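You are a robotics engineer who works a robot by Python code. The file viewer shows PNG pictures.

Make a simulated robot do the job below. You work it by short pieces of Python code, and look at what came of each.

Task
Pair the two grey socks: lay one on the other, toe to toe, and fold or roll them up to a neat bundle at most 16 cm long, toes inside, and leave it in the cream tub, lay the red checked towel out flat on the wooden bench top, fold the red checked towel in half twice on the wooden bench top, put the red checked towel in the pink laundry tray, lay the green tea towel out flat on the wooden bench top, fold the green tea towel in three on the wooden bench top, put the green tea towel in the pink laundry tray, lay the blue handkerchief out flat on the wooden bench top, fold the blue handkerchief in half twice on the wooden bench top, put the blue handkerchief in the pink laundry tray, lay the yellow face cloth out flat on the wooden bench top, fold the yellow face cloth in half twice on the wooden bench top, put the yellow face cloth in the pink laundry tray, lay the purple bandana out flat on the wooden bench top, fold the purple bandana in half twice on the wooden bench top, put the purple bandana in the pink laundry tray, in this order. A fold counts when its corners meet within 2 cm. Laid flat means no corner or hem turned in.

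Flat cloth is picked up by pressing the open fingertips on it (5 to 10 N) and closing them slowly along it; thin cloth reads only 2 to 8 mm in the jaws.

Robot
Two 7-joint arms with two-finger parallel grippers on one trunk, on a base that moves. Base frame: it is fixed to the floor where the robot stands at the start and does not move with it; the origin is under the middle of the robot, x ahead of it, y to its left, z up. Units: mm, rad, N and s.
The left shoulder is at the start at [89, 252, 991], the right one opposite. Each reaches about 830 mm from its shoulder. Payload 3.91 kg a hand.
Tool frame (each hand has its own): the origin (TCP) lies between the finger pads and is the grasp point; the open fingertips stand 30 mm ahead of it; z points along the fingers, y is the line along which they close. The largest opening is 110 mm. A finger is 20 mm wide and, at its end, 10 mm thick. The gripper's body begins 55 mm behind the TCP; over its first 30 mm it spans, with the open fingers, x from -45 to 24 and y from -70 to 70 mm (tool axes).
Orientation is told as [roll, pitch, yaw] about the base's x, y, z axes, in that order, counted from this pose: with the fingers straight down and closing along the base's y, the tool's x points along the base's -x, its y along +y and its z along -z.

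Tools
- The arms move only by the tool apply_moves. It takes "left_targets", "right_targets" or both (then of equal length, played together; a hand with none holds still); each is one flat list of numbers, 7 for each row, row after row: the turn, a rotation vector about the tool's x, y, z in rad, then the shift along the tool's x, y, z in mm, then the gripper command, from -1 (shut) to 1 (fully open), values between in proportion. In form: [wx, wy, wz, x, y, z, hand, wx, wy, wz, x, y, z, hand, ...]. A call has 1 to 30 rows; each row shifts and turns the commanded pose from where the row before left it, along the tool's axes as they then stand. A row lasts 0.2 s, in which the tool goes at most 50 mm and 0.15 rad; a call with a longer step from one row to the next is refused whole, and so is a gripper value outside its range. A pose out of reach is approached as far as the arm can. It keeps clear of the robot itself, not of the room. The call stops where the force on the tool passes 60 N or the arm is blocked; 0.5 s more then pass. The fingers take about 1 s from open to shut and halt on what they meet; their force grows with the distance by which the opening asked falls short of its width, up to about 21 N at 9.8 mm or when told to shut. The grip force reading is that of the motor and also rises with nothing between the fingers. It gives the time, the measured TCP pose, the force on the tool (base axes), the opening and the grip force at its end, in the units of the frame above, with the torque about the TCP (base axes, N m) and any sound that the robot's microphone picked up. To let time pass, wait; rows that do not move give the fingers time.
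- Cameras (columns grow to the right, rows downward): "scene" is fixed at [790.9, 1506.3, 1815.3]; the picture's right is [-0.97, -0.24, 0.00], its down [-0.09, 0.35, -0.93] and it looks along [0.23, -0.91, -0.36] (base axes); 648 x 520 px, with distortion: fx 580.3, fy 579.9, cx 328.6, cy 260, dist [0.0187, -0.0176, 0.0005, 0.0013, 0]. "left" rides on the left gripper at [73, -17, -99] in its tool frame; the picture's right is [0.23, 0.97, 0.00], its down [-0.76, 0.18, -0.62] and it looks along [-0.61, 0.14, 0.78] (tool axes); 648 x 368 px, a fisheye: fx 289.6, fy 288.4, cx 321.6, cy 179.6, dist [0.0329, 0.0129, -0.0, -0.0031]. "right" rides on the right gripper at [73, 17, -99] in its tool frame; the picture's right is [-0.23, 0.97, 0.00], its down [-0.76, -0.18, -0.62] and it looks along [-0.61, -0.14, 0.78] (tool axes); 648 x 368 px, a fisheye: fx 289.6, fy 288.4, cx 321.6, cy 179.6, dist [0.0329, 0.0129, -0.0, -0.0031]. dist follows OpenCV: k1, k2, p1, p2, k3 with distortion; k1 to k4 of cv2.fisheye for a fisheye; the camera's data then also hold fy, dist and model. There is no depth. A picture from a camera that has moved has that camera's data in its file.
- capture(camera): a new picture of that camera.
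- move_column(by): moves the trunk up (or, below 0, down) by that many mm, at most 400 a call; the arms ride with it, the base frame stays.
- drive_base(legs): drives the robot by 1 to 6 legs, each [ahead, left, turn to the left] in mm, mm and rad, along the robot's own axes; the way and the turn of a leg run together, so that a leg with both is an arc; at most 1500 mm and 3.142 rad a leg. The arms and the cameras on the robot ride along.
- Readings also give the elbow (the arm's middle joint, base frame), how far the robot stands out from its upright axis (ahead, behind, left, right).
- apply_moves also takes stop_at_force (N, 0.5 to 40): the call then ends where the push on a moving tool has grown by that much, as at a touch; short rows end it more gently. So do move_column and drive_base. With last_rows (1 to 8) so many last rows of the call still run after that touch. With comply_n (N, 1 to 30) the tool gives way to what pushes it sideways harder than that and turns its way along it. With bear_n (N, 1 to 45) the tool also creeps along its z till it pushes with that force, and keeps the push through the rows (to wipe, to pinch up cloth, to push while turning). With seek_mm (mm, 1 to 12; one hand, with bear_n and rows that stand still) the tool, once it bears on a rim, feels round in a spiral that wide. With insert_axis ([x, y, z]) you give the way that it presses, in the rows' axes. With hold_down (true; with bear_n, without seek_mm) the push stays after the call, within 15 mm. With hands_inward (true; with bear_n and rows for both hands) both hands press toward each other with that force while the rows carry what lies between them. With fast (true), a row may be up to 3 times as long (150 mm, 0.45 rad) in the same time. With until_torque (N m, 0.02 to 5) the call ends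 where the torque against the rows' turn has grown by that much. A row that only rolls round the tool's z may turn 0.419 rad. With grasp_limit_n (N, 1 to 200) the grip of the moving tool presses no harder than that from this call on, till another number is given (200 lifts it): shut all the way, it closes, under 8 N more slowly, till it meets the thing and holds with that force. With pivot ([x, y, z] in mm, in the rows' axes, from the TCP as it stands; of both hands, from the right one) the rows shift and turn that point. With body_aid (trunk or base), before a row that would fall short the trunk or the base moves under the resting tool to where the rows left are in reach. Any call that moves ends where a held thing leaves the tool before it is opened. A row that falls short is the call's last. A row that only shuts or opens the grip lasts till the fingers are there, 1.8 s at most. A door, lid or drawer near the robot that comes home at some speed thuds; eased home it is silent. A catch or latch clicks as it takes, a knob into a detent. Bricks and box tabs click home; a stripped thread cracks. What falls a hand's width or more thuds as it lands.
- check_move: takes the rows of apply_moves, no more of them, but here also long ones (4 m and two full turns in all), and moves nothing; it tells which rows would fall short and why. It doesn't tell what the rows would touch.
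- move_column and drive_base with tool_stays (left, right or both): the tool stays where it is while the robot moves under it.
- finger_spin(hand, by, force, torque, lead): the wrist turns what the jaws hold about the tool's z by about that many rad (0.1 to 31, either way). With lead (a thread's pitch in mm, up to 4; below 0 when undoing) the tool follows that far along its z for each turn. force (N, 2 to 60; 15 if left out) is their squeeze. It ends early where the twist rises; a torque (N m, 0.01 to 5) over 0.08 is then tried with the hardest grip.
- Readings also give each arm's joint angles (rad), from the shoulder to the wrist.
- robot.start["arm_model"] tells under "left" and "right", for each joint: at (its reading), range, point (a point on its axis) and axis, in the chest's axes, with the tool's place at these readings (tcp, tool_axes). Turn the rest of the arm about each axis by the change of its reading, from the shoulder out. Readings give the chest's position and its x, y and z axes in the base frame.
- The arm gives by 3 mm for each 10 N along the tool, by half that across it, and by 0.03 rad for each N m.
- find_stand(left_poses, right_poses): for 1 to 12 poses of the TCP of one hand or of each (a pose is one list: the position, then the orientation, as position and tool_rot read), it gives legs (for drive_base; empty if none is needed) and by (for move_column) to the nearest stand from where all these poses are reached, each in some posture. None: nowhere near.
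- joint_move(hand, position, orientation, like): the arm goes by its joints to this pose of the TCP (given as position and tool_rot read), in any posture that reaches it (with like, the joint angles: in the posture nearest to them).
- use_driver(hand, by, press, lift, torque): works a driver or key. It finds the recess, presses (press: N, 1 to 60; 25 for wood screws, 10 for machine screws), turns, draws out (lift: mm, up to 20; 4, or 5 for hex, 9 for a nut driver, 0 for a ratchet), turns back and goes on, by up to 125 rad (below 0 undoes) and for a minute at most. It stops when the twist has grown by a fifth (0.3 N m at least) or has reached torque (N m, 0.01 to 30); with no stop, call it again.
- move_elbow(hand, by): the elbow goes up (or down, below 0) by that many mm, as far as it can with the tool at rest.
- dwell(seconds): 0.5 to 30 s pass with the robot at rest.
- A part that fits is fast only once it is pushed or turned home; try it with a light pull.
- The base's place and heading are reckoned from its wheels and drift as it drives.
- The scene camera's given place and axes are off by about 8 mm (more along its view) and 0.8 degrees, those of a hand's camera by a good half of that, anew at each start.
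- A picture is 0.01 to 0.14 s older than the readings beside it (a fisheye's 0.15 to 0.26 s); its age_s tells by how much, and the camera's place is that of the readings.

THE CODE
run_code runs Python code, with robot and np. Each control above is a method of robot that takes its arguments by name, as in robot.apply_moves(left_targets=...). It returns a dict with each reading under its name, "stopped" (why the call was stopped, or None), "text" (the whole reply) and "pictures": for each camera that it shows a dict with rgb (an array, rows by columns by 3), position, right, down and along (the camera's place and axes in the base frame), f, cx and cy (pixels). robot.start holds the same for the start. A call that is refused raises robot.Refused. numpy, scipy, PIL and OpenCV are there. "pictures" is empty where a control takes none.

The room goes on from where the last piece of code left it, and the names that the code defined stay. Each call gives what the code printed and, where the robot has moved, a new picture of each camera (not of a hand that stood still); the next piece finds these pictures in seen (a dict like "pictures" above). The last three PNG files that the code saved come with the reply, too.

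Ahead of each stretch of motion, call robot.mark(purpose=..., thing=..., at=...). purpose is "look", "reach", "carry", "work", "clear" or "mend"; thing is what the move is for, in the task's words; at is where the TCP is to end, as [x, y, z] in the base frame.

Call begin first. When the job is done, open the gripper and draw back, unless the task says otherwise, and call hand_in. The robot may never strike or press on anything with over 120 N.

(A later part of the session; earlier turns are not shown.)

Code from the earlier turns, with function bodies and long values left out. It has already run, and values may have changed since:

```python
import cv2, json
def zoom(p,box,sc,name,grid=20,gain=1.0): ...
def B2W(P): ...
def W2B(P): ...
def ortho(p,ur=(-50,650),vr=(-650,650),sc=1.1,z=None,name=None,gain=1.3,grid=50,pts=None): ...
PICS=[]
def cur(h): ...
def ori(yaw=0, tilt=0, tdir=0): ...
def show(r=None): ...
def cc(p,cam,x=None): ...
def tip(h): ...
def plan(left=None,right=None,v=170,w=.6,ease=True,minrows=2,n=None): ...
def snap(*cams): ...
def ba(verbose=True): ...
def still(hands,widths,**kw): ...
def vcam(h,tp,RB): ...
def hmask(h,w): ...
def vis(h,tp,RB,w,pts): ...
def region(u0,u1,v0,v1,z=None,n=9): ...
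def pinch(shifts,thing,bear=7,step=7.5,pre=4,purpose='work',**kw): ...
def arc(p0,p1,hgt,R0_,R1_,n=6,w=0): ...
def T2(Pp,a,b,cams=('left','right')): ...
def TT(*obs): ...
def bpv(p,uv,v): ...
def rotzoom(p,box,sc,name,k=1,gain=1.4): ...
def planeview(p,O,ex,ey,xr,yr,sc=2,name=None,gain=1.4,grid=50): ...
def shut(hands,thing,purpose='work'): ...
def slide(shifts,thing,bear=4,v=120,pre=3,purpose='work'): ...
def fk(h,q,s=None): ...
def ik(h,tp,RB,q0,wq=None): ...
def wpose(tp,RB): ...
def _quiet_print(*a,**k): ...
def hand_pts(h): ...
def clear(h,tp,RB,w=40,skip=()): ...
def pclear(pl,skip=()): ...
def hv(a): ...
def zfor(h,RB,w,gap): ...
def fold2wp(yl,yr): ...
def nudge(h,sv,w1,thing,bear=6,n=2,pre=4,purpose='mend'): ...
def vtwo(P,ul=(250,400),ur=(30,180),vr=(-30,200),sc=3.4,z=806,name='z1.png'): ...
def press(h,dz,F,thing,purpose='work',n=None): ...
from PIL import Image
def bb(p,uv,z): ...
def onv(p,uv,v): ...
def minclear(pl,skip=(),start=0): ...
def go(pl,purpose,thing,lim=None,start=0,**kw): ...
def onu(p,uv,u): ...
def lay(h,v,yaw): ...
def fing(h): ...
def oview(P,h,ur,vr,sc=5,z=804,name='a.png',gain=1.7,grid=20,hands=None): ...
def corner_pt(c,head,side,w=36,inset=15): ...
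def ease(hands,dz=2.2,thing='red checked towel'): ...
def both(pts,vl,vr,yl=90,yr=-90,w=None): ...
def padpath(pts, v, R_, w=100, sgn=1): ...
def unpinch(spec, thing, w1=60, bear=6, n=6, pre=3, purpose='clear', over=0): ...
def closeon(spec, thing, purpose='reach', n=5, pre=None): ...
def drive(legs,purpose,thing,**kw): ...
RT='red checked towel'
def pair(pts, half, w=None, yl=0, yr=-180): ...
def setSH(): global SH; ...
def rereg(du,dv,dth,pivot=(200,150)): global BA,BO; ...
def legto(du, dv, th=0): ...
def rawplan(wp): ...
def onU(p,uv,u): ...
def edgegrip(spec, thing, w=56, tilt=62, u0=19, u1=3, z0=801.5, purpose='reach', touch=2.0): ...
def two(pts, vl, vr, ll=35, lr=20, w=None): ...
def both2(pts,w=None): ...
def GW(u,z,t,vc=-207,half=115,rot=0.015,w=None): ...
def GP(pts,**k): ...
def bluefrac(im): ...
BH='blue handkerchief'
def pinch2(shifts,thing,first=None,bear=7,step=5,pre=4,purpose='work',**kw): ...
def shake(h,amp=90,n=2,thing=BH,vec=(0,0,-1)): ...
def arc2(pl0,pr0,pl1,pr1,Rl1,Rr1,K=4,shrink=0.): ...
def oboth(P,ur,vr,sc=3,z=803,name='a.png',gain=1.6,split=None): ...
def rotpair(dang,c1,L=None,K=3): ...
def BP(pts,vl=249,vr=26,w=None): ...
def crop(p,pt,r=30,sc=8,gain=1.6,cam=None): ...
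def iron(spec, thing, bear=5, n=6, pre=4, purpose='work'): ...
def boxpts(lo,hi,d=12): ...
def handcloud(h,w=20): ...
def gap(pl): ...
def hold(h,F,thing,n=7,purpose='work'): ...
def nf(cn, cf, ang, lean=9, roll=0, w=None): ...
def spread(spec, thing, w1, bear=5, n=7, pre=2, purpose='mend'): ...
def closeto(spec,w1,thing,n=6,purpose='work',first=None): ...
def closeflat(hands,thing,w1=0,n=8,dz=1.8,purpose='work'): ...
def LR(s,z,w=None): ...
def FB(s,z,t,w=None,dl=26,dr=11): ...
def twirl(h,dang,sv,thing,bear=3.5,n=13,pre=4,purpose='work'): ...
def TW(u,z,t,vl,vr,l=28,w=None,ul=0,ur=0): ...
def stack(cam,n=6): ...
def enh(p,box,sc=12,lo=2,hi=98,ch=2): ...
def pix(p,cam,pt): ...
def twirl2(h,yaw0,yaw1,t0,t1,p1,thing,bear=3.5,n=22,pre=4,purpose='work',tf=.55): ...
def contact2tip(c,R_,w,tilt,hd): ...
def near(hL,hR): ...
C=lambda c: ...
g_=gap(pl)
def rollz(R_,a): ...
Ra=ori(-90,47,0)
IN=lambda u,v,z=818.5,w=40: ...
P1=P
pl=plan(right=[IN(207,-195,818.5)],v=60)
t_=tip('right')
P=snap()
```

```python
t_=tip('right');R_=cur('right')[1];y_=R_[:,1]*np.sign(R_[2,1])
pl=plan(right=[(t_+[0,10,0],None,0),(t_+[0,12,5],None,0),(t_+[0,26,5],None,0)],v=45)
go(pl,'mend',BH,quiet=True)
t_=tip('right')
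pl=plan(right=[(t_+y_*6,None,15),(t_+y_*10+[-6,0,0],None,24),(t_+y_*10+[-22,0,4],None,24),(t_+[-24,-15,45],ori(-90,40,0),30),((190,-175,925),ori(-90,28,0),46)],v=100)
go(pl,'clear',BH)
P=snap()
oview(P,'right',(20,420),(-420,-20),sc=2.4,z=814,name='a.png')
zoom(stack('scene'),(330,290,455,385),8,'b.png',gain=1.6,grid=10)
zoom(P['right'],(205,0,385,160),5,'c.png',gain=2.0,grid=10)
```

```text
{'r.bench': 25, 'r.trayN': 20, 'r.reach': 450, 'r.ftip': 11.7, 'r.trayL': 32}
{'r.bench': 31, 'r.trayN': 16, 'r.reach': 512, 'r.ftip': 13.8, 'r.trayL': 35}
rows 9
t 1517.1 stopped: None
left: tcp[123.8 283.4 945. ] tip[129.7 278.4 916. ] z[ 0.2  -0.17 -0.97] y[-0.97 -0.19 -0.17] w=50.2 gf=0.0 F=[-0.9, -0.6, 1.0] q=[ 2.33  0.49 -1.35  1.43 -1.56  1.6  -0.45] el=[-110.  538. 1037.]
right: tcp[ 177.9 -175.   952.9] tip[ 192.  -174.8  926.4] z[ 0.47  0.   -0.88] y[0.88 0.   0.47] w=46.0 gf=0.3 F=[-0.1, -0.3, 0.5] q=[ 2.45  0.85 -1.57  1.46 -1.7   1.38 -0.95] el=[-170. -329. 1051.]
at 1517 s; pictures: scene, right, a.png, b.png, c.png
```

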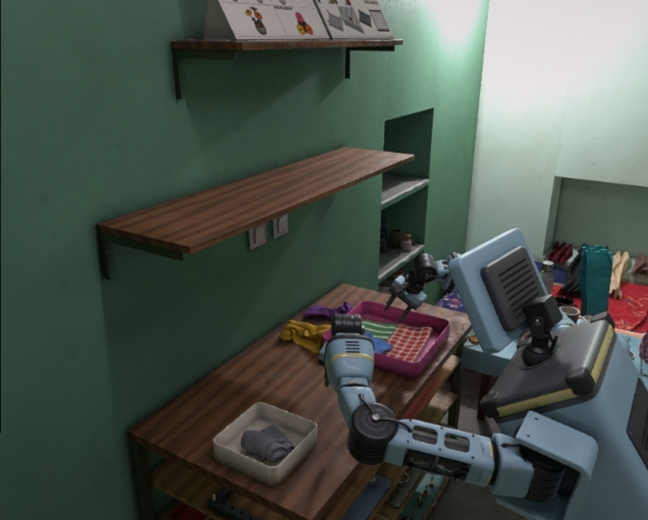

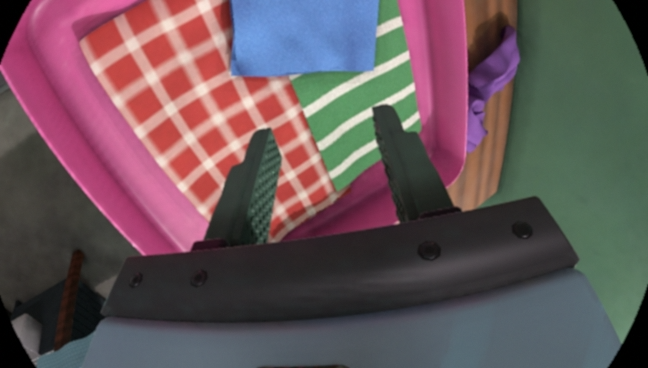

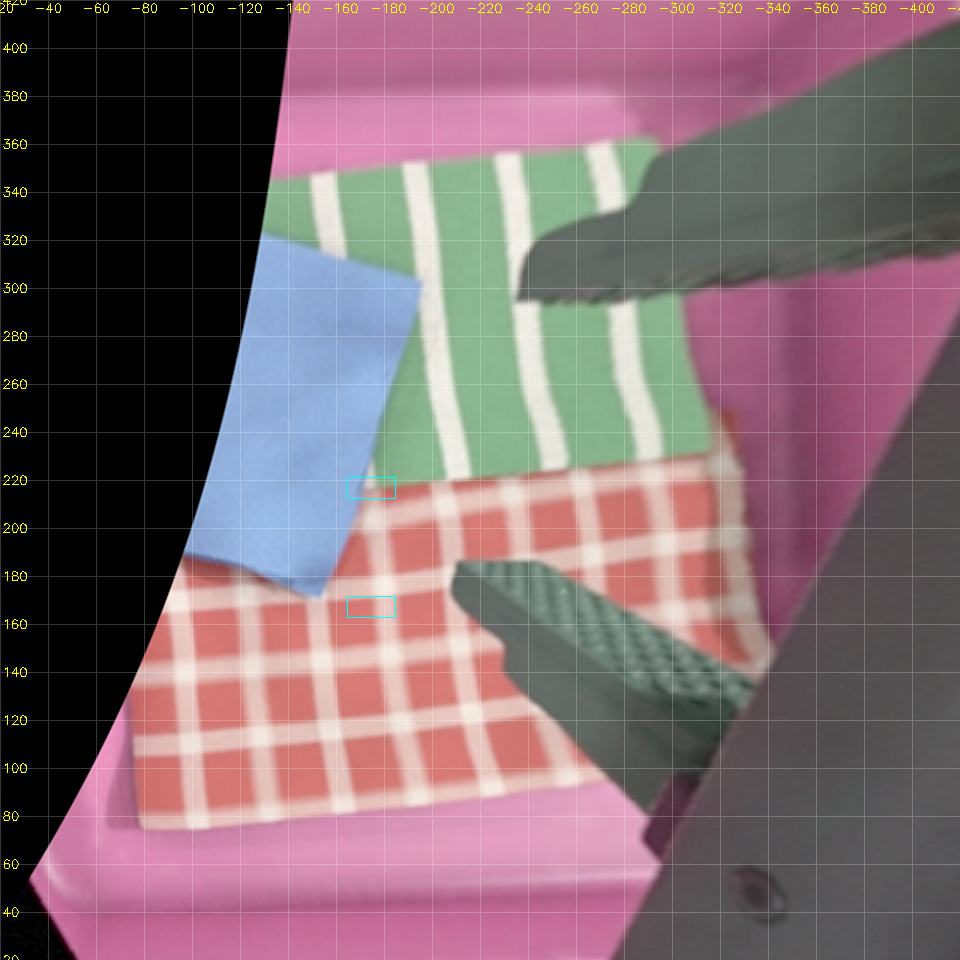

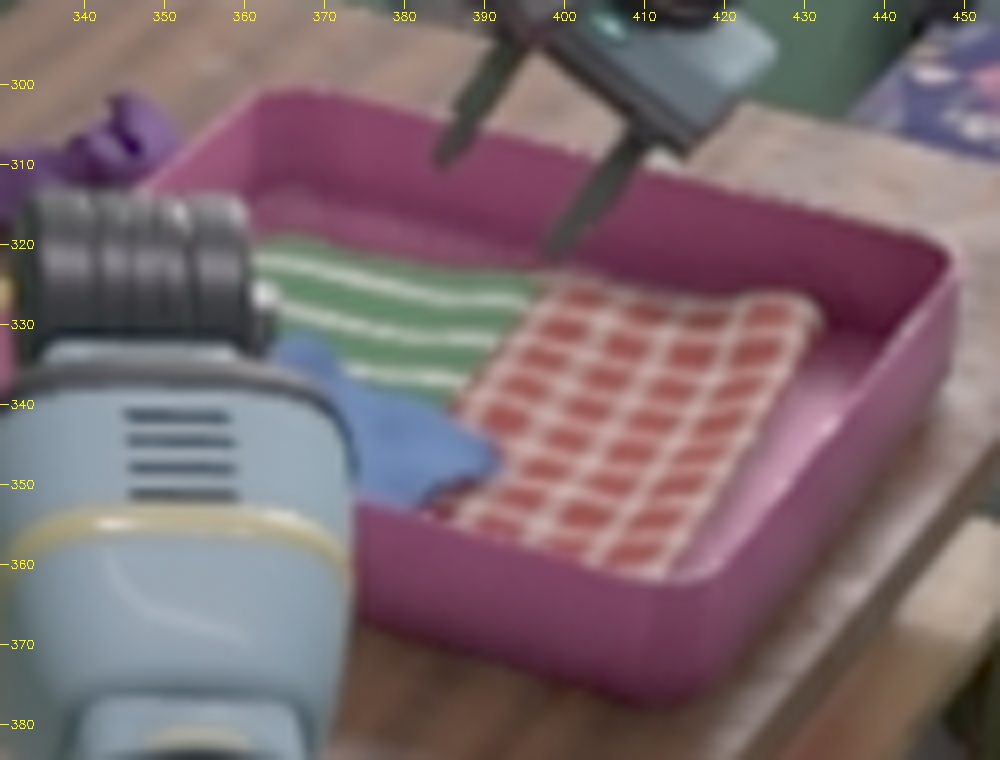

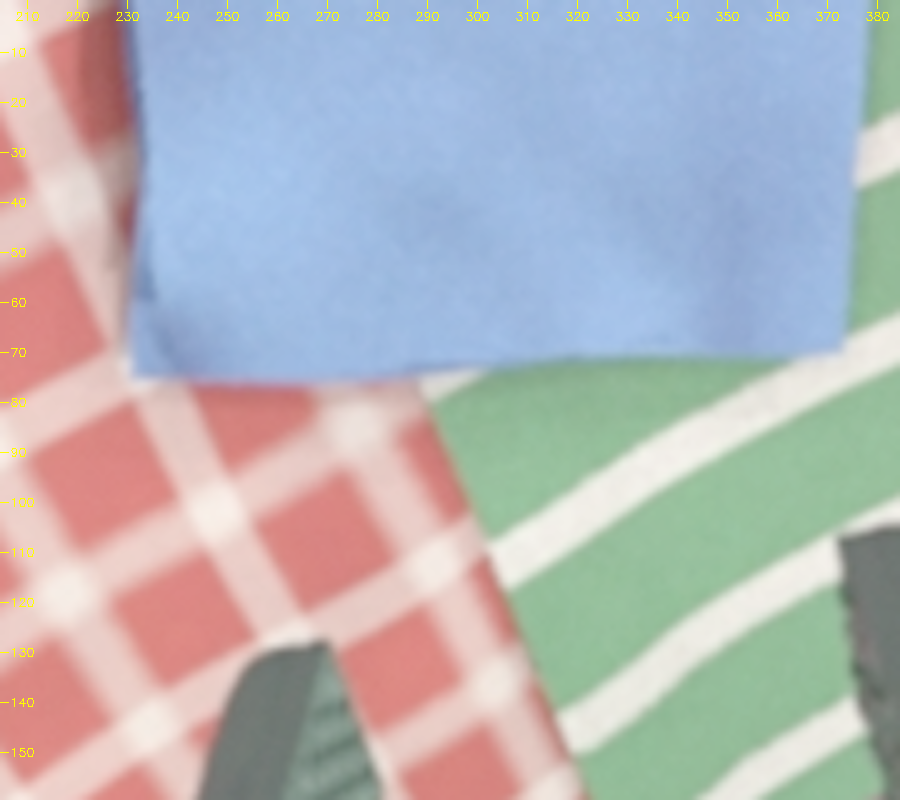

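```python
pl=plan(right=[((195,-40,935),ori(-90,26,0),52)],v=150)
go(pl,'reach','yellow face cloth')
P=snap()
oview(P,'right',(20,620),(-380,60),sc=1.8,z=814,name='a.png')
zoom(P['right'],(150,0,550,220),3,'c.png',gain=1.8,grid=20)
```

```text
{'r.trayL': 59, 'r.reach': 524}
rows 7
t 1519.1 stopped: None
left: tcp[123.7 283.4 945.1] tip[129.6 278.4 916.1] z[ 0.2  -0.17 -0.97] y[-0.97 -0.19 -0.17] w=50.2 gf=0.1 F=[-0.5, -0.3, 0.8] q=[ 2.34  0.49 -1.35  1.43 -1.56  1.61 -0.45] el=[-108.  538. 1030.]
right: tcp[182.  -41.2 962.5] tip[195.2 -41.2 935.6] z[ 0.44 -0.   -0.9 ] y[ 0.9  -0.01  0.44] w=51.2 gf=0.1 F=[0.2, -0.1, 0.2] q=[ 2.51  0.56 -1.6   1.4  -1.69  1.44 -0.71] el=[-120. -249. 1072.]
at 1519 s; pictures: scene, right, a.png, c.png
```

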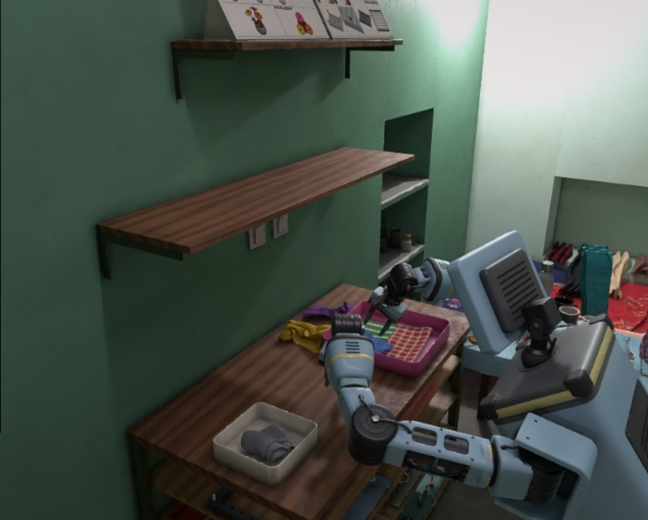

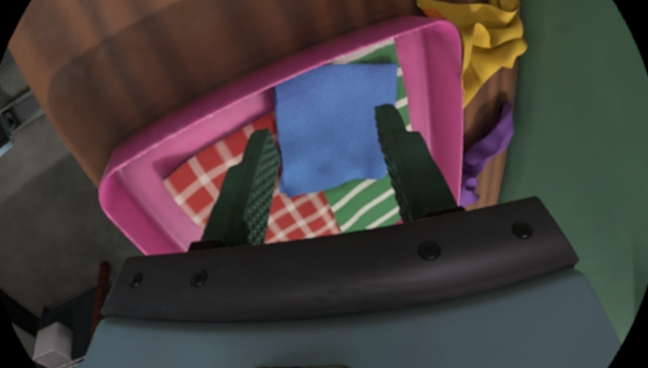

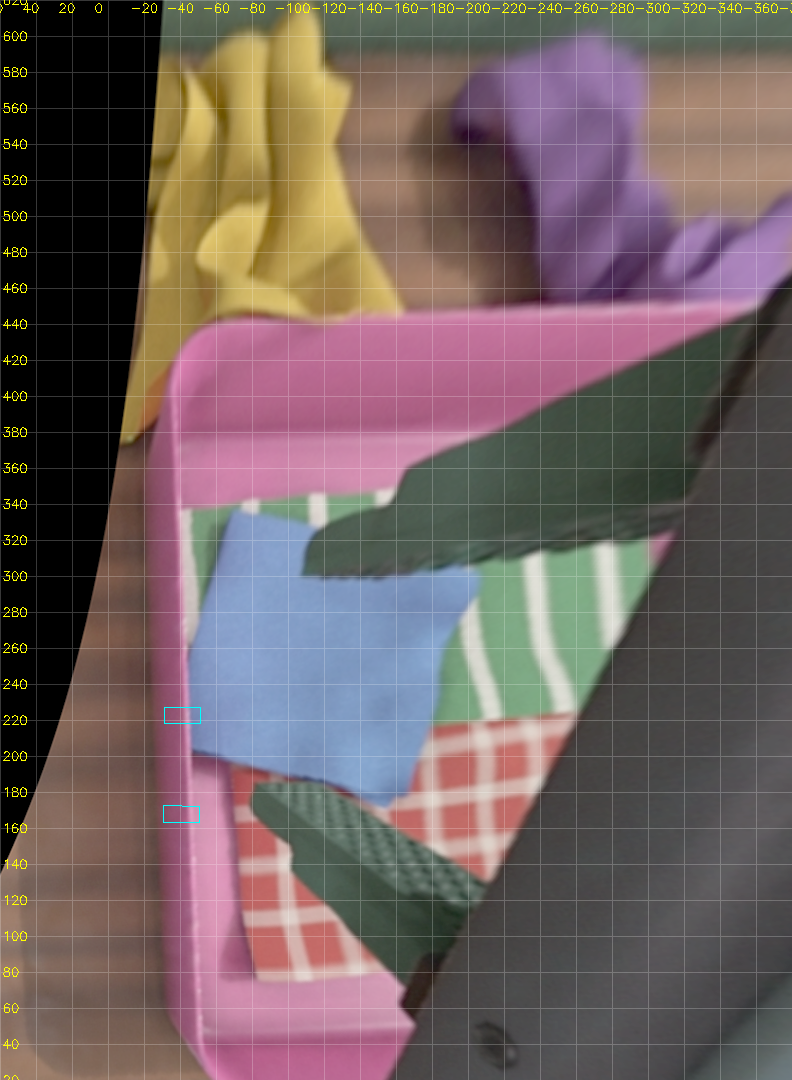

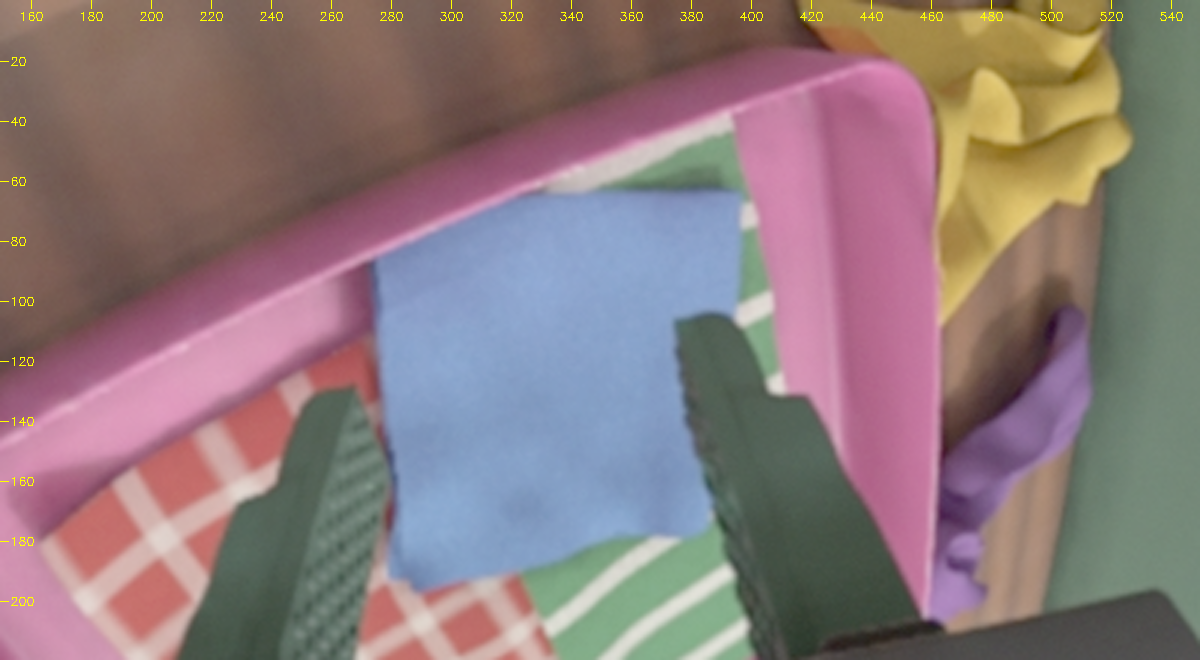

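```python
YF='yellow face cloth';PB='purple bandana'
def best(pt,n=6,t0=0):
    L=[]
    for i,(o,s) in enumerate(PICS):
        if s['time_s']<t0: continue
        for cam in('left','right'):
            if cam not in o: continue
            p=o[cam];c=W2B(p['position']);d=np.array(pt)-c
            try: uv=pix(p,cam,pt)
            except Exception: continue
            if 90<uv[0]<560 and 25<uv[1]<170 and np.dot(B2W(np.array(pt,float))-np.array(p['position']),p['along'])>0:
                x,y=int(uv[0]),int(uv[1]);px=p['rgb'][max(0,y-40):y+40,x-40:x+40].astype(int)
                yel=((px[...,0]>px[...,2]+60)&(px[...,1]>px[...,2]+45)).mean()
                L.append((round(np.linalg.norm(d)),i,cam,s['time_s'],round(np.degrees(np.arccos(-d[2]/np.linalg.norm(d)))),round(yel,2)))
    return sorted([l for l in L if l[5]>.15])[:n]
B_=best((480,-80,820),14,t0=0);print(*B_,sep='\n')
```

```text
(219, 192, 'right', 707.3, 53, np.float64(0.26))
(241, 221, 'right', 801.1, 34, np.float64(0.28))
(249, 244, 'left', 884.0, 51, np.float64(0.43))
(266, 220, 'right', 798.8, 46, np.float64(0.34))
(266, 229, 'right', 827.9, 53, np.float64(0.3))
(269, 314, 'right', 1181.0, 53, np.float64(0.61))
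(274, 266, 'right', 999.6, 50, np.float64(0.33))
(283, 209, 'right', 750.3, 63, np.float64(0.3))
(283, 216, 'right', 783.3, 51, np.float64(0.38))
(287, 203, 'right', 741.3, 46, np.float64(0.2))
(287, 245, 'left', 890.0, 38, np.float64(0.44))
(291, 208, 'right', 748.3, 64, np.float64(0.31))
(291, 240, 'left', 870.0, 39, np.float64(0.41))
(326, 337, 'right', 1263.3, 41, np.float64(0.42))
at 1519 s; pictures: none, as the robot has not moved
```

```python
ims=[]
for i,cam in((221,'right'),(244,'left'),(245,'left'),(314,'right'),(337,'right'),(266,'right')):
    p=PICS[i][0][cam];im=ortho(cc(p,cam),(340,620),(-240,60),2,z=812,gain=1.6,grid=40);cv2.putText(im,f"{i} {W2B(p['position']).round()}",(40,30),0,.5,(255,255,255),1);ims.append(im)
Image.fromarray(np.vstack([np.hstack(ims[:3]),np.hstack(ims[3:])])).save('a.png')
zoom(stack('scene'),(270,295,365,360),12,'b.png',gain=1.6,grid=10)
```

```text
at 1519 s; pictures: a.png, b.png
```

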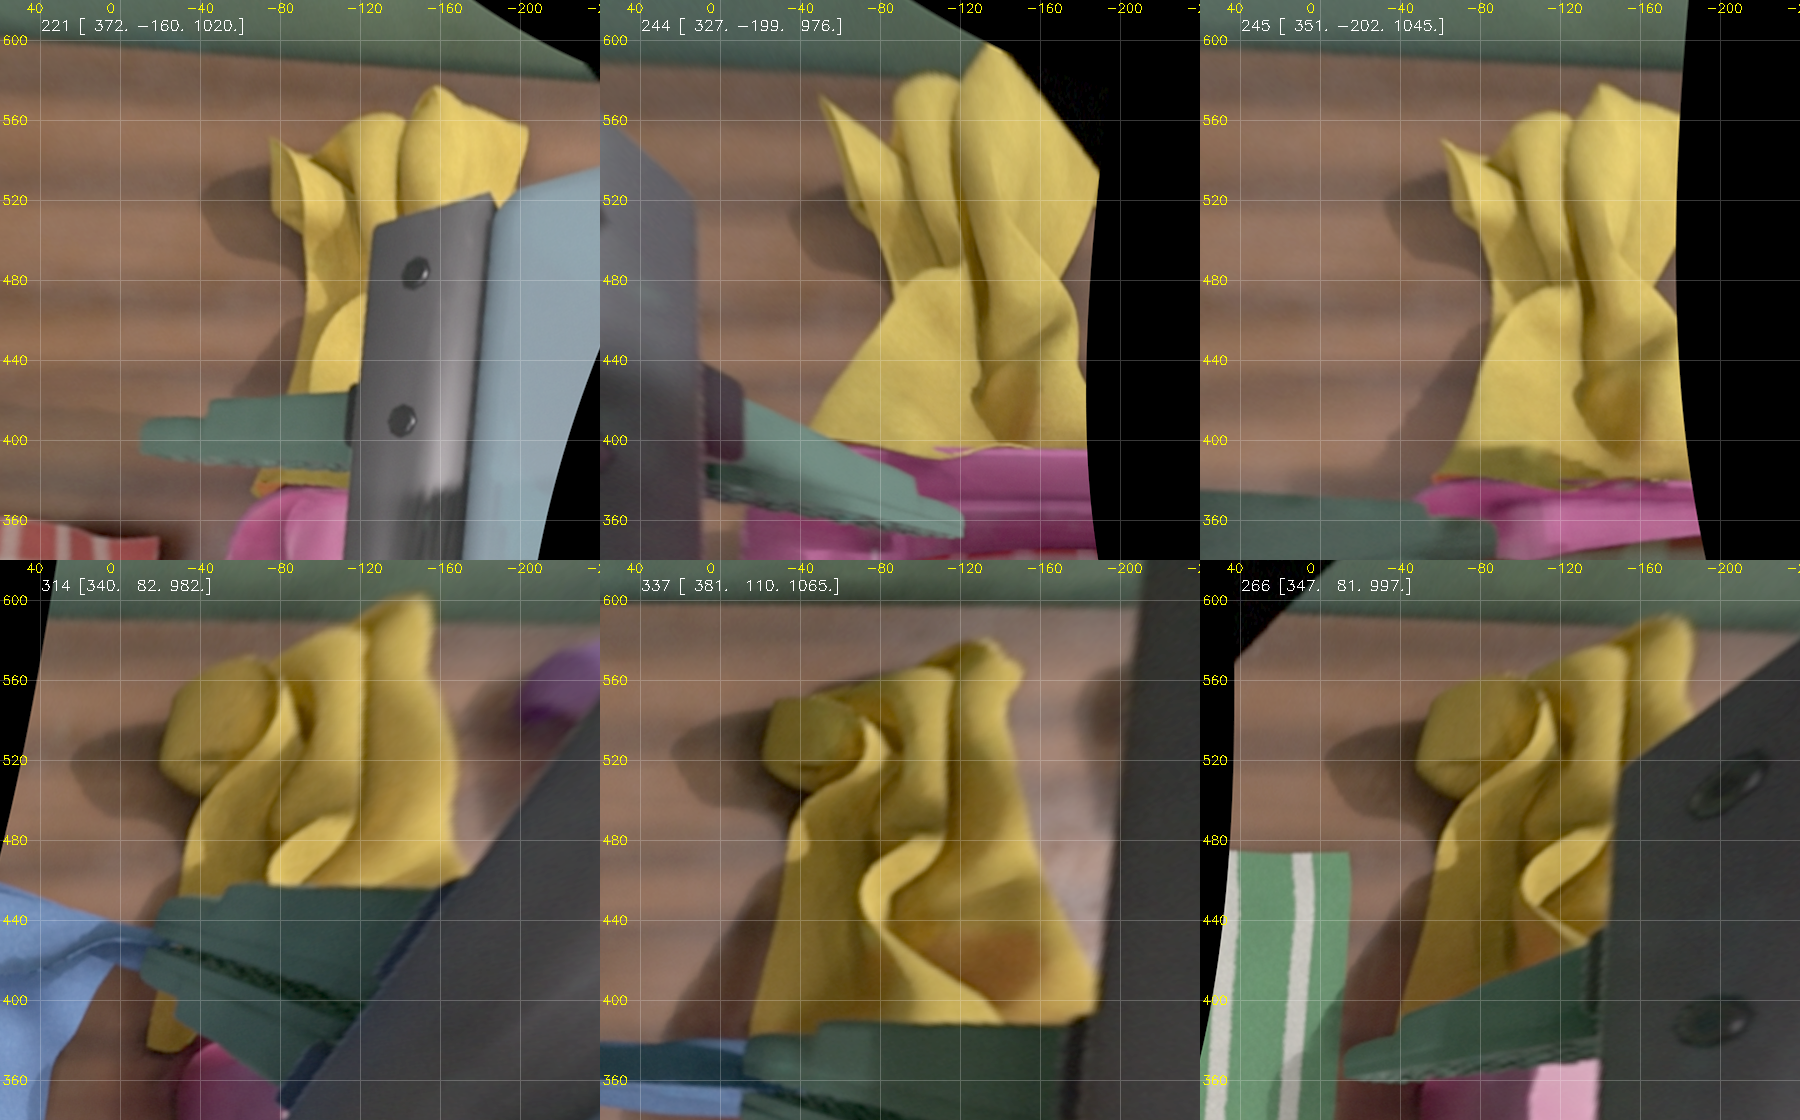

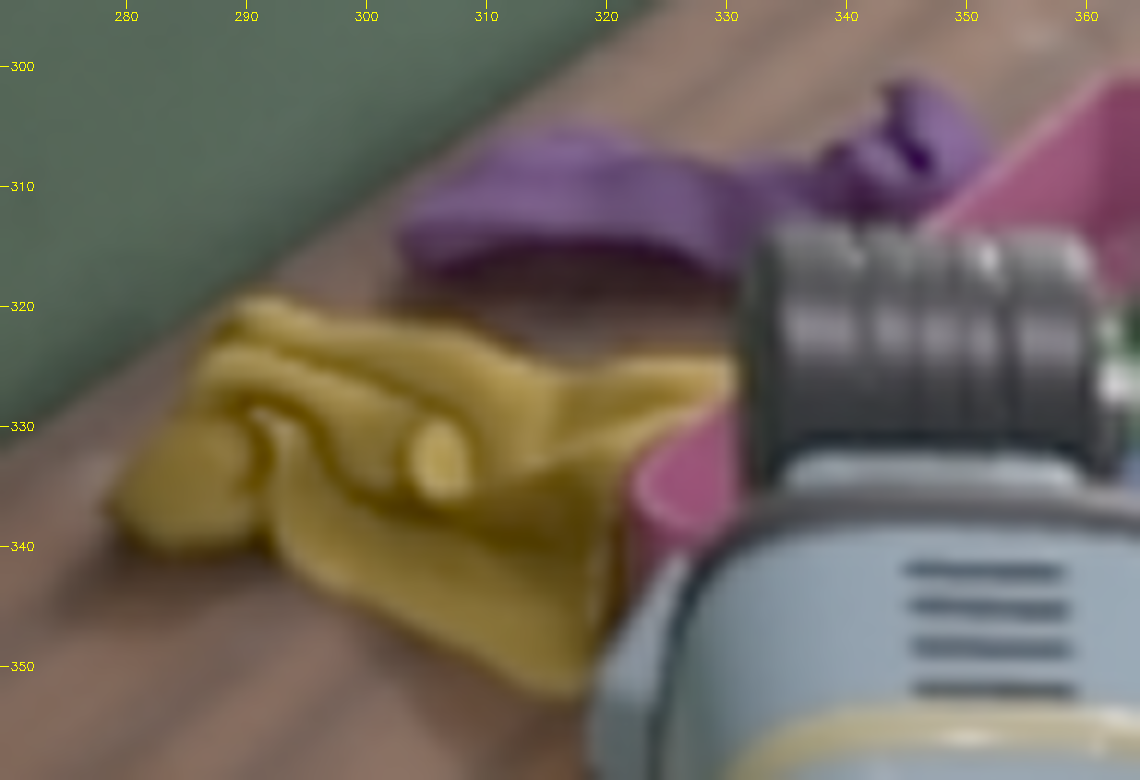

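```python
print(legto(-20,-130))
drive([legto(-20,-130)],'reach',YF)
P=snap()
oview(P,'right',(300,620),(-300,60),sc=3,z=808,name='a.png')
zoom(stack('scene'),(270,295,365,360),12,'b.png',gain=1.6,grid=10)
```

```text
[196.8, -133.6, -0.0064]
base offset [ -24.6 -131. ] heading 0.006 dz -5
t 1521.3 stopped: None
left: tcp[316.3 153.8 945.4] tip[322.3 148.8 916.4] z[ 0.2  -0.17 -0.97] y[-0.97 -0.19 -0.17] w=50.2 gf=0.1 F=[0.5, -0.6, -0.2] q=[ 2.34  0.49 -1.35  1.43 -1.56  1.61 -0.45] el=[  88.  406. 1035.]
right: tcp[ 374.1 -171.7  962. ] tip[ 387.3 -171.8  935.1] z[ 0.44 -0.   -0.9 ] y[ 0.9  -0.01  0.44] w=51.2 gf=0.1 F=[-0.3, 0.4, -0.4] q=[ 2.51  0.56 -1.6   1.4  -1.69  1.44 -0.71] el=[  73. -382. 1074.]
at 1521 s; pictures: scene, right, left, a.png, b.png
```

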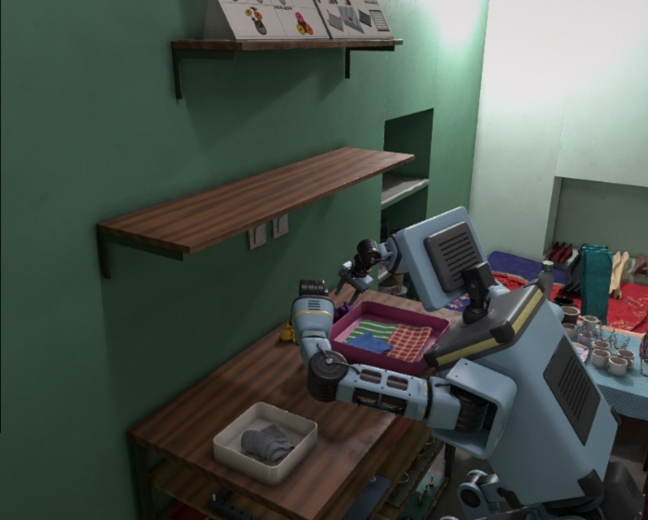

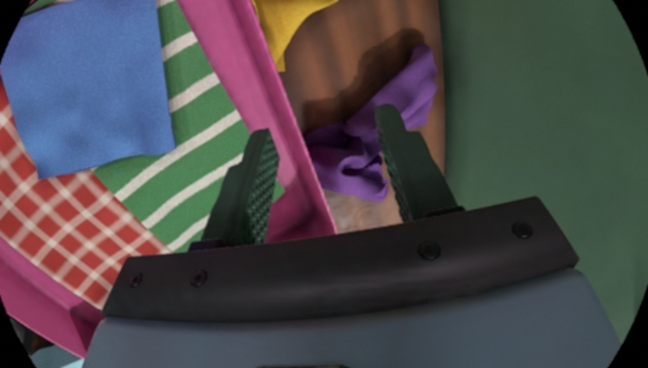

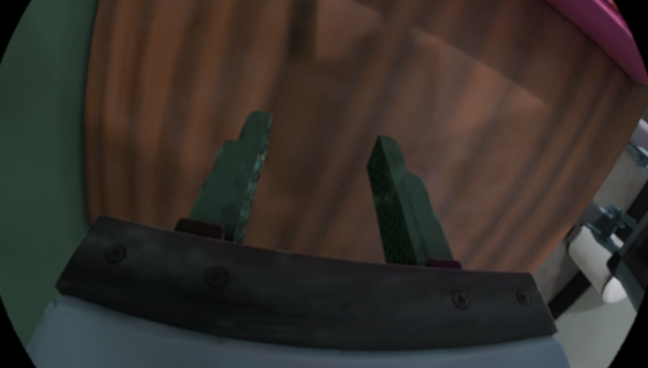

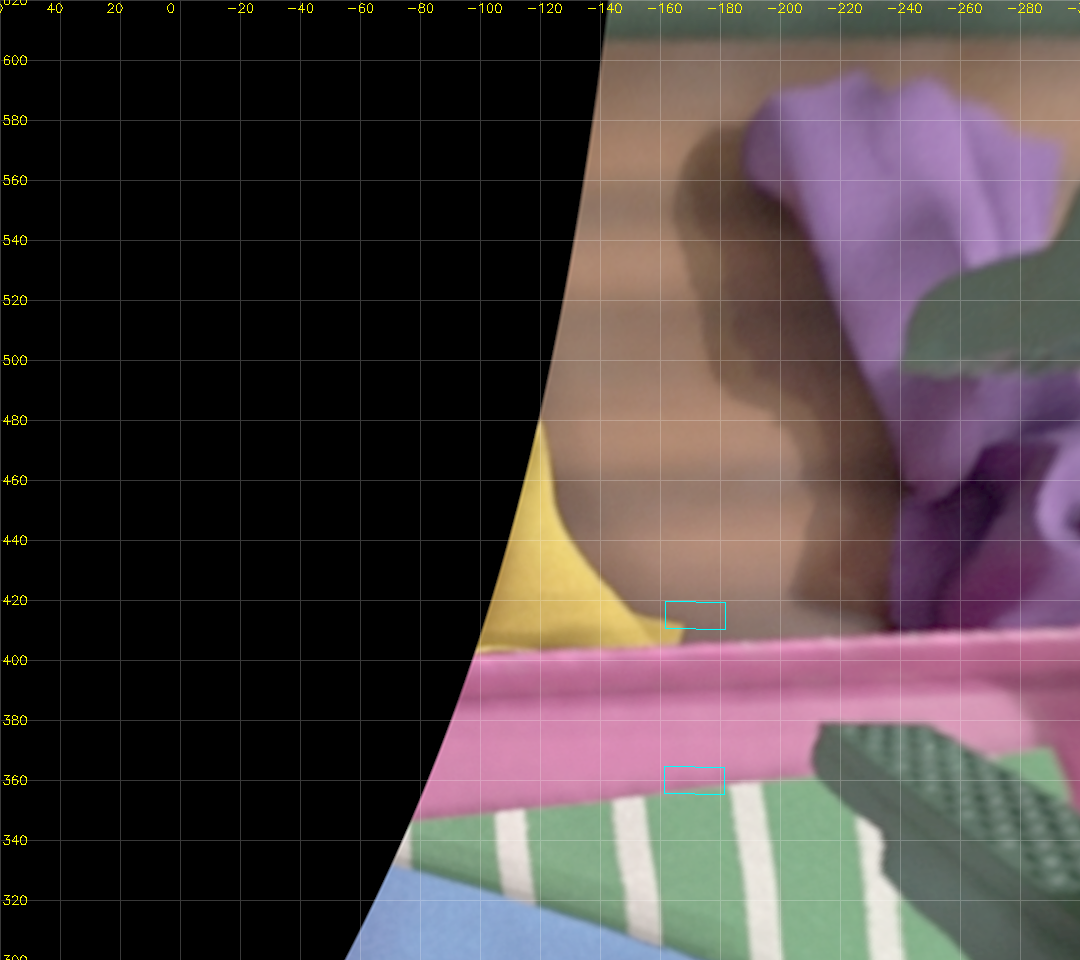

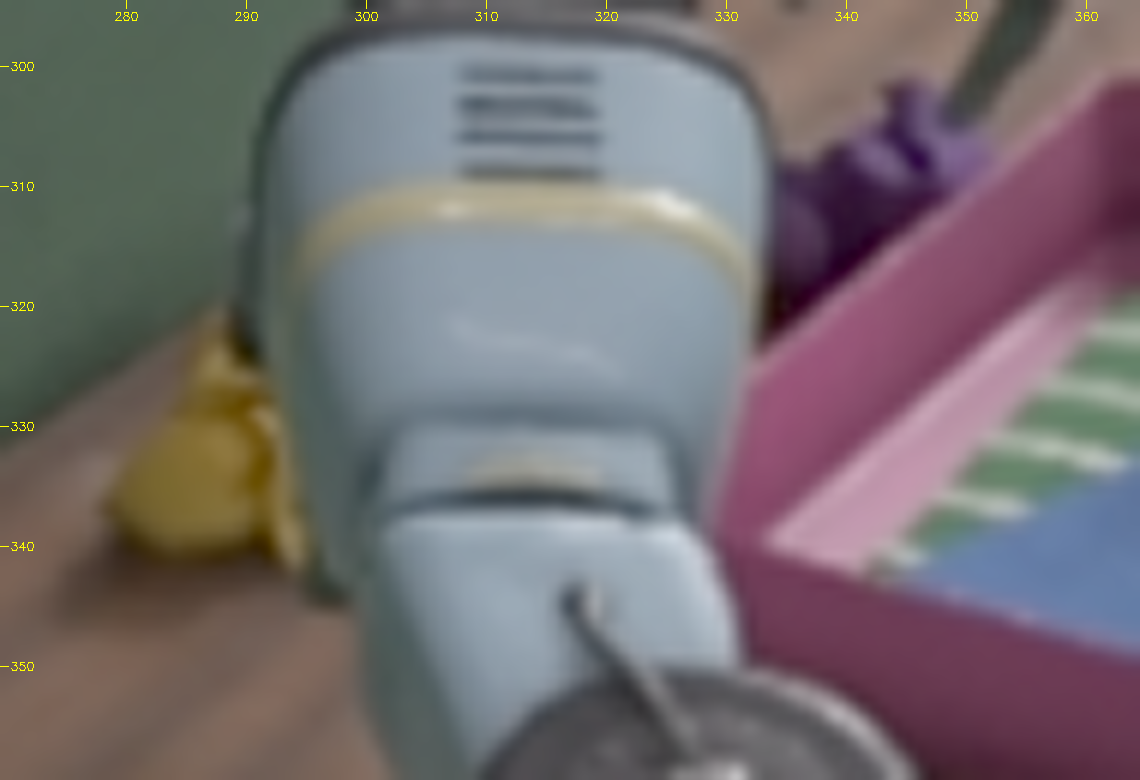

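```python
pl=plan(left=[((398,12,888),ori(35,20,-25),20)],v=150,w=.65)
g_=gap(pl);print(g_);assert min(g_)>20
go(pl,'reach',YF)
P=snap()
oview(P,'left',(330,620),(-180,100),sc=3.5,z=808,name='a.png')
print(W2B(P['left']['position']))
```

```text
[144, 133, 114, 92, 72, 55, 39, 25, 15, 6, 6]
Traceback (most recent call last):
  File "code609", line 2, in <module>
    g_=gap(pl);print(g_);assert min(g_)>20
                                ^^^^^^^^^^
AssertionError
at 1521 s; pictures: none, as the robot has not moved
```

```python
pl=plan(left=[((398,12,888),ori(35,20,-25),20)],right=[((385,-195,930),ori(-90,30,35),30)],v=150,w=.65)
g_=gap(pl);print(g_);assert min(g_)>20
go(pl,'reach',YF)
P=snap()
oview(P,'left',(330,620),(-180,100),sc=3.5,z=808,name='a.png')
oview(P,'right',(330,620),(-220,60),sc=3.5,z=808,name='b.png')
print(W2B(P['left']['position']))
```

```text
[145, 140, 127, 112, 99, 88, 79, 71, 66, 64, 63]
{'l.reach': 600, 'l.trayL': 44, 'l.trayF': 49, 'r.reach': 526}
rows 11
t 1523.8 stopped: None
left: tcp[391.2  15.  915.5] tip[400.6  10.8 887.3] z[ 0.31 -0.14 -0.94] y[-0.53  0.79 -0.3 ] w=20.5 gf=0.0 F=[0.1, -0.6, -0.8] q=[ 2.34  0.02 -1.44  0.89 -1.7   1.44 -1.66] el=[ 113.  253. 1038.]
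right: tcp[ 372.7 -202.8  956.4] tip[ 385.1 -194.3  930.4] z[ 0.41  0.28 -0.87] y[ 0.91 -0.06  0.41] w=30.5 gf=0.0 F=[0.3, -1.0, 0.1] q=[ 2.4   0.73 -1.47  1.41 -1.52  1.3  -0.86] el=[  48. -428. 1042.]
[ 311.11503585  -27.9571648  1002.1       ]
at 1524 s; pictures: scene, right, left, a.png, b.png
```

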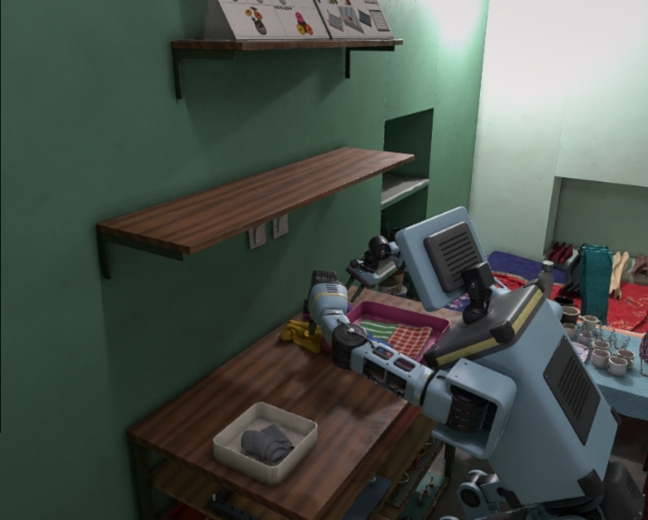

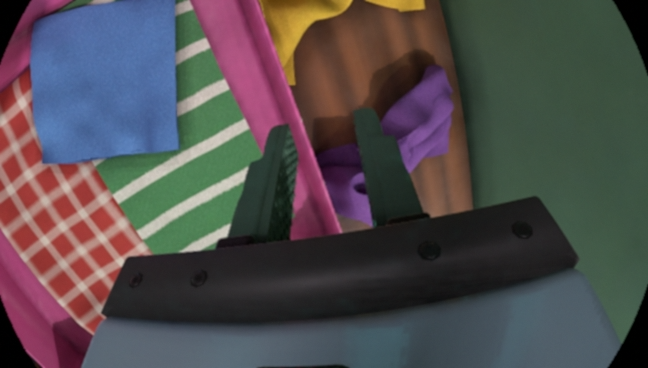

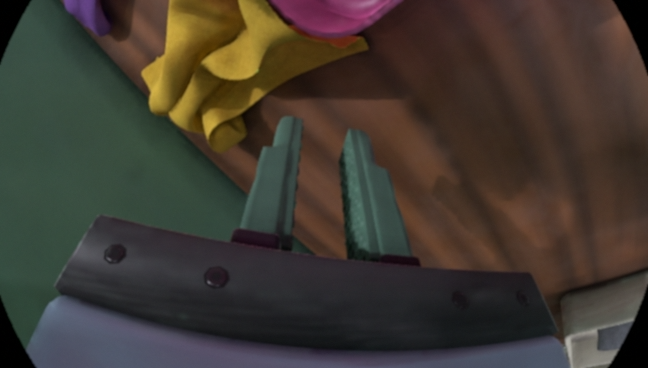

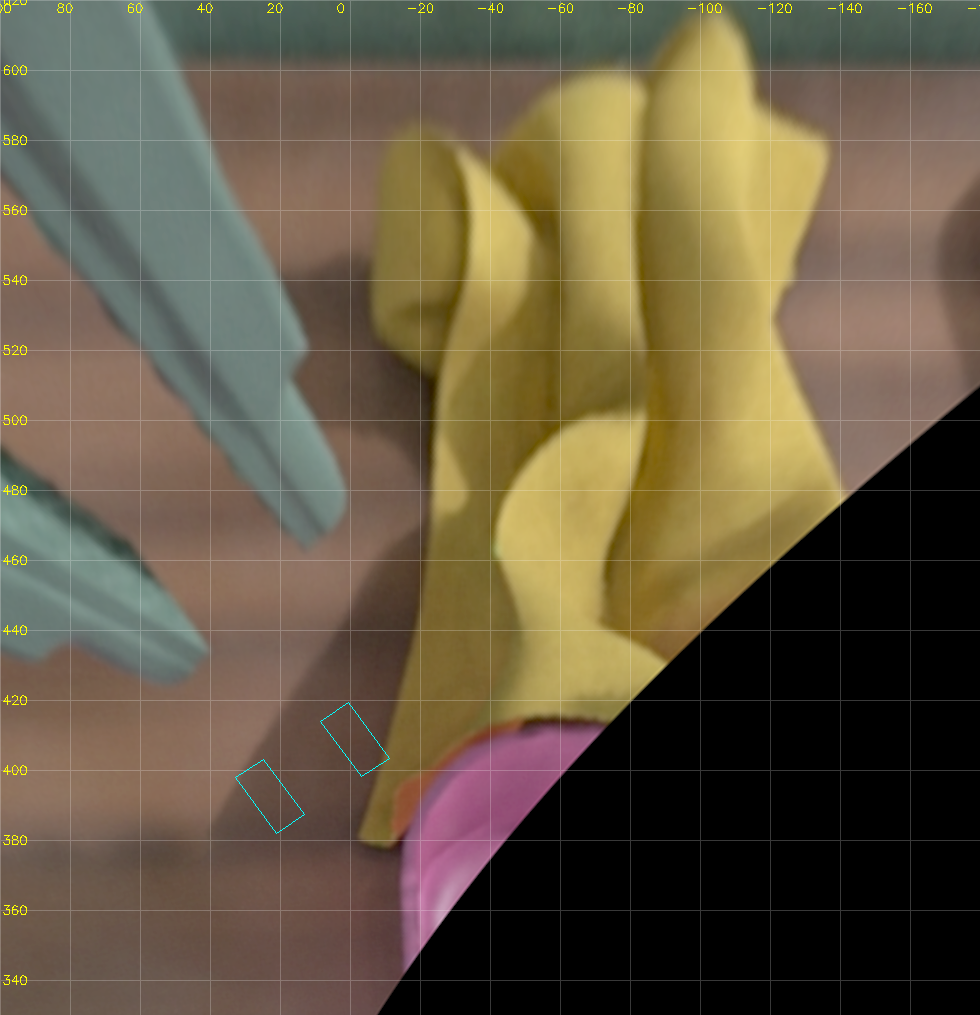

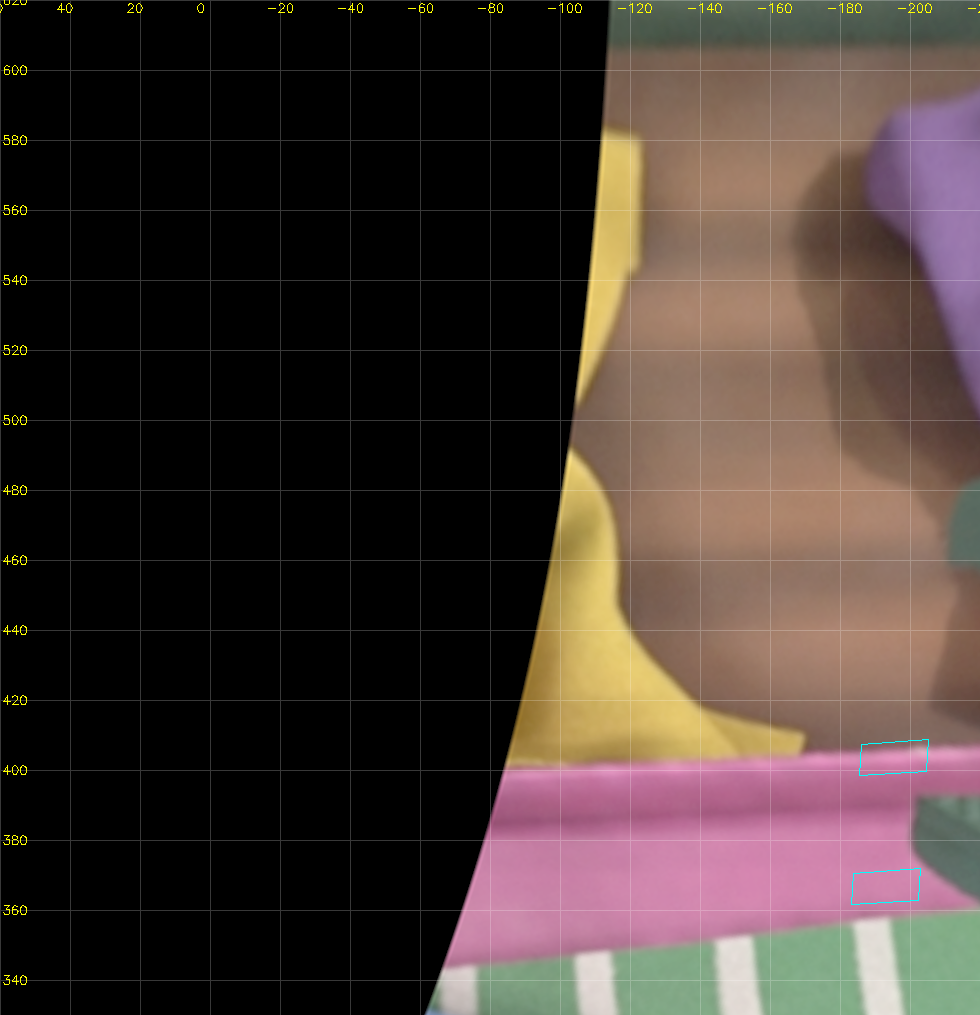

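```python
Rp=ori(42,23,-25)
pl=plan(left=[((420,-22,858),Rp,2),((429,-27,822),Rp,2),((430,-27,812),Rp,2)],v=110,w=.65)
g_=gap(pl);print(g_);assert min(g_)>15
go(pl,'reach',YF,quiet=True,stop_at_force=None) if False else go(pl,'reach',YF,quiet=True)
press('left',9,3,YF,purpose='reach',n=3)
P=snap()
oview(P,'left',(330,620),(-180,100),sc=3.5,z=804,name='a.png')
```

```text
[55, 45, 47, 65, 65, 65]
{'l.reach': 625, 'l.ftip': 5.5, 'l.trayL': 22, 'l.trayF': 17}
t 1526.8 stopped: stopped in row 3 (left hand): the force on the tool changed by as much as was asked; the commanded pose now lies on the row's line, as far along as the tool got
left: tcp[417.4 -21.6 833.6] tip[427.8 -26.6 805.9] z[ 0.35 -0.17 -0.92] y[-0.6   0.72 -0.35] w=0.0 gf=16.3 F=[0.2, -0.8, 0.9] q=[ 2.22 -0.14 -1.48  0.63 -1.76  1.26 -1.64] el=[108. 199. 991.]
right: tcp[ 372.7 -202.8  956.5] tip[ 385.1 -194.3  930.5] z[ 0.41  0.28 -0.87] y[ 0.91 -0.06  0.41] w=30.5 gf=0.1 F=[0.7, -0.6, -0.2] q=[ 2.4   0.73 -1.47  1.41 -1.52  1.3  -0.86] el=[  48. -428. 1042.]
at 1527 s; pictures: scene, left, a.png
```

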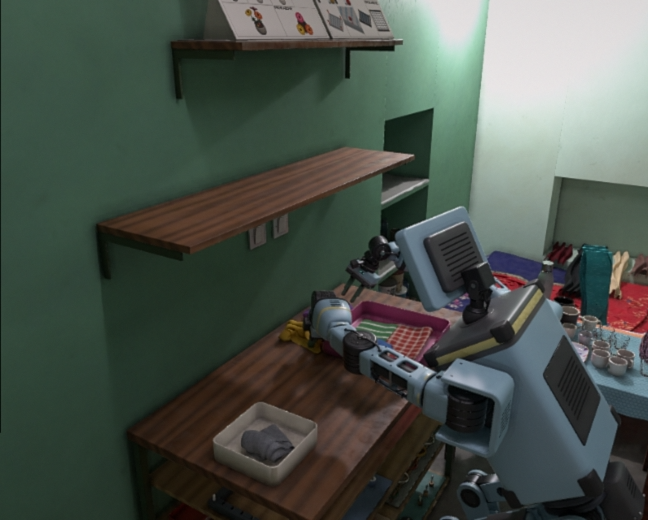

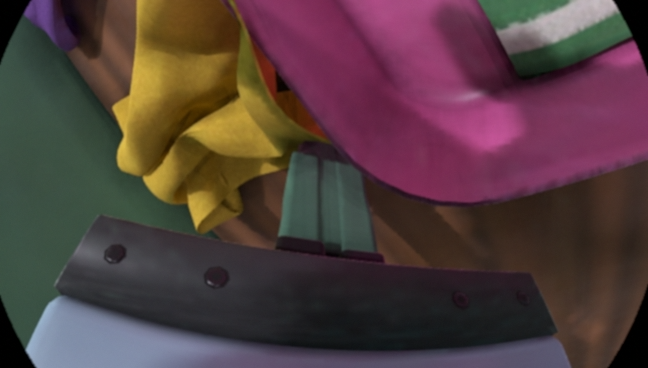

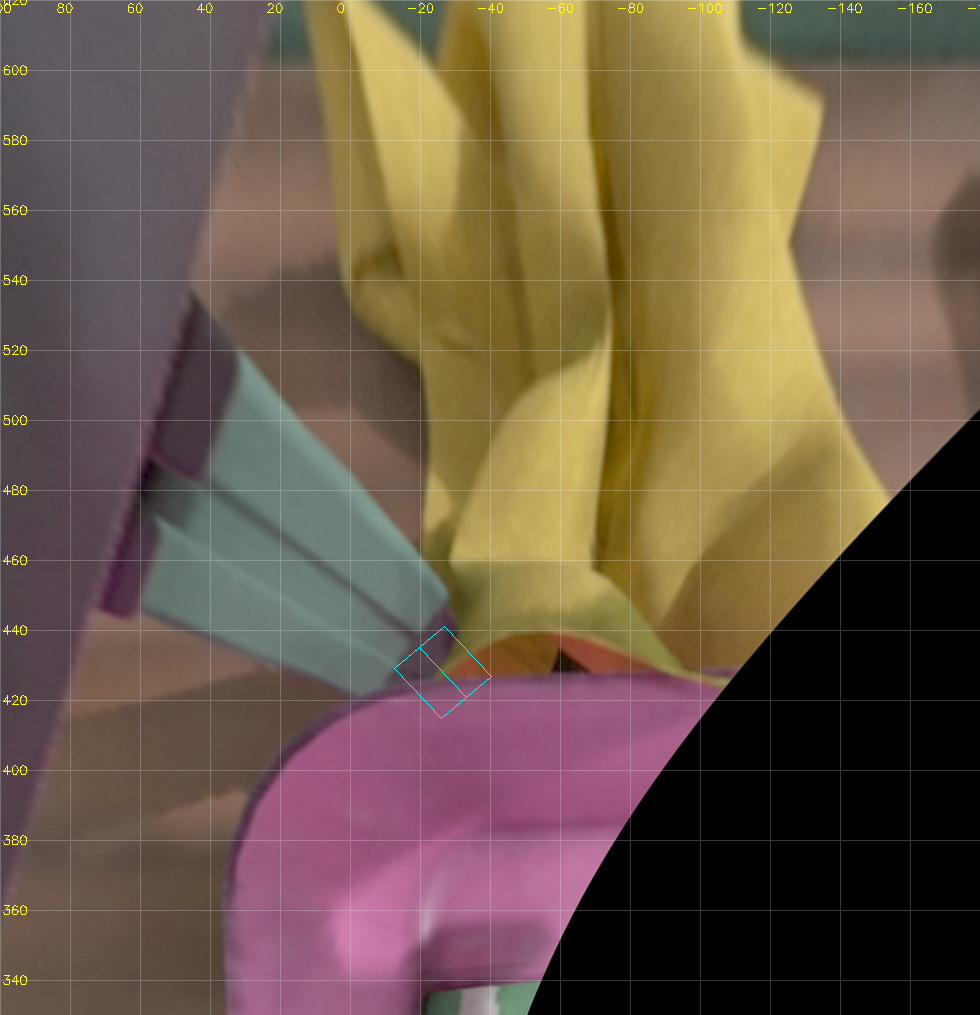

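```python
slide({'left':(0,110,0)},YF,bear=4,v=110,pre=2)
P=snap()
oview(P,'left',(330,620),(-140,180),sc=3,z=804,name='a.png')
oview(P,'right',(330,620),(-220,60),sc=3,z=804,name='b.png')
```

```text
t 1528.8 stopped: None
left: tcp[418.9  83.9 834. ] tip[429.6  78.6 806.5] z[ 0.35 -0.18 -0.92] y[-0.6   0.71 -0.37] w=0.0 gf=17.1 F=[-0.5, -3.2, 13.0] q=[ 2.2   0.21 -1.48  1.   -1.76  1.26 -1.61] el=[114. 315. 988.]
right: tcp[ 371.  -203.8  956.4] tip[ 383.3 -195.3  930.4] z[ 0.41  0.28 -0.87] y[ 0.91 -0.06  0.41] w=30.5 gf=0.1 F=[-1.1, 0.7, -0.1] q=[ 2.4   0.73 -1.47  1.41 -1.52  1.3  -0.86] el=[  48. -428. 1042.]
at 1529 s; pictures: scene, left, a.png, b.png
```

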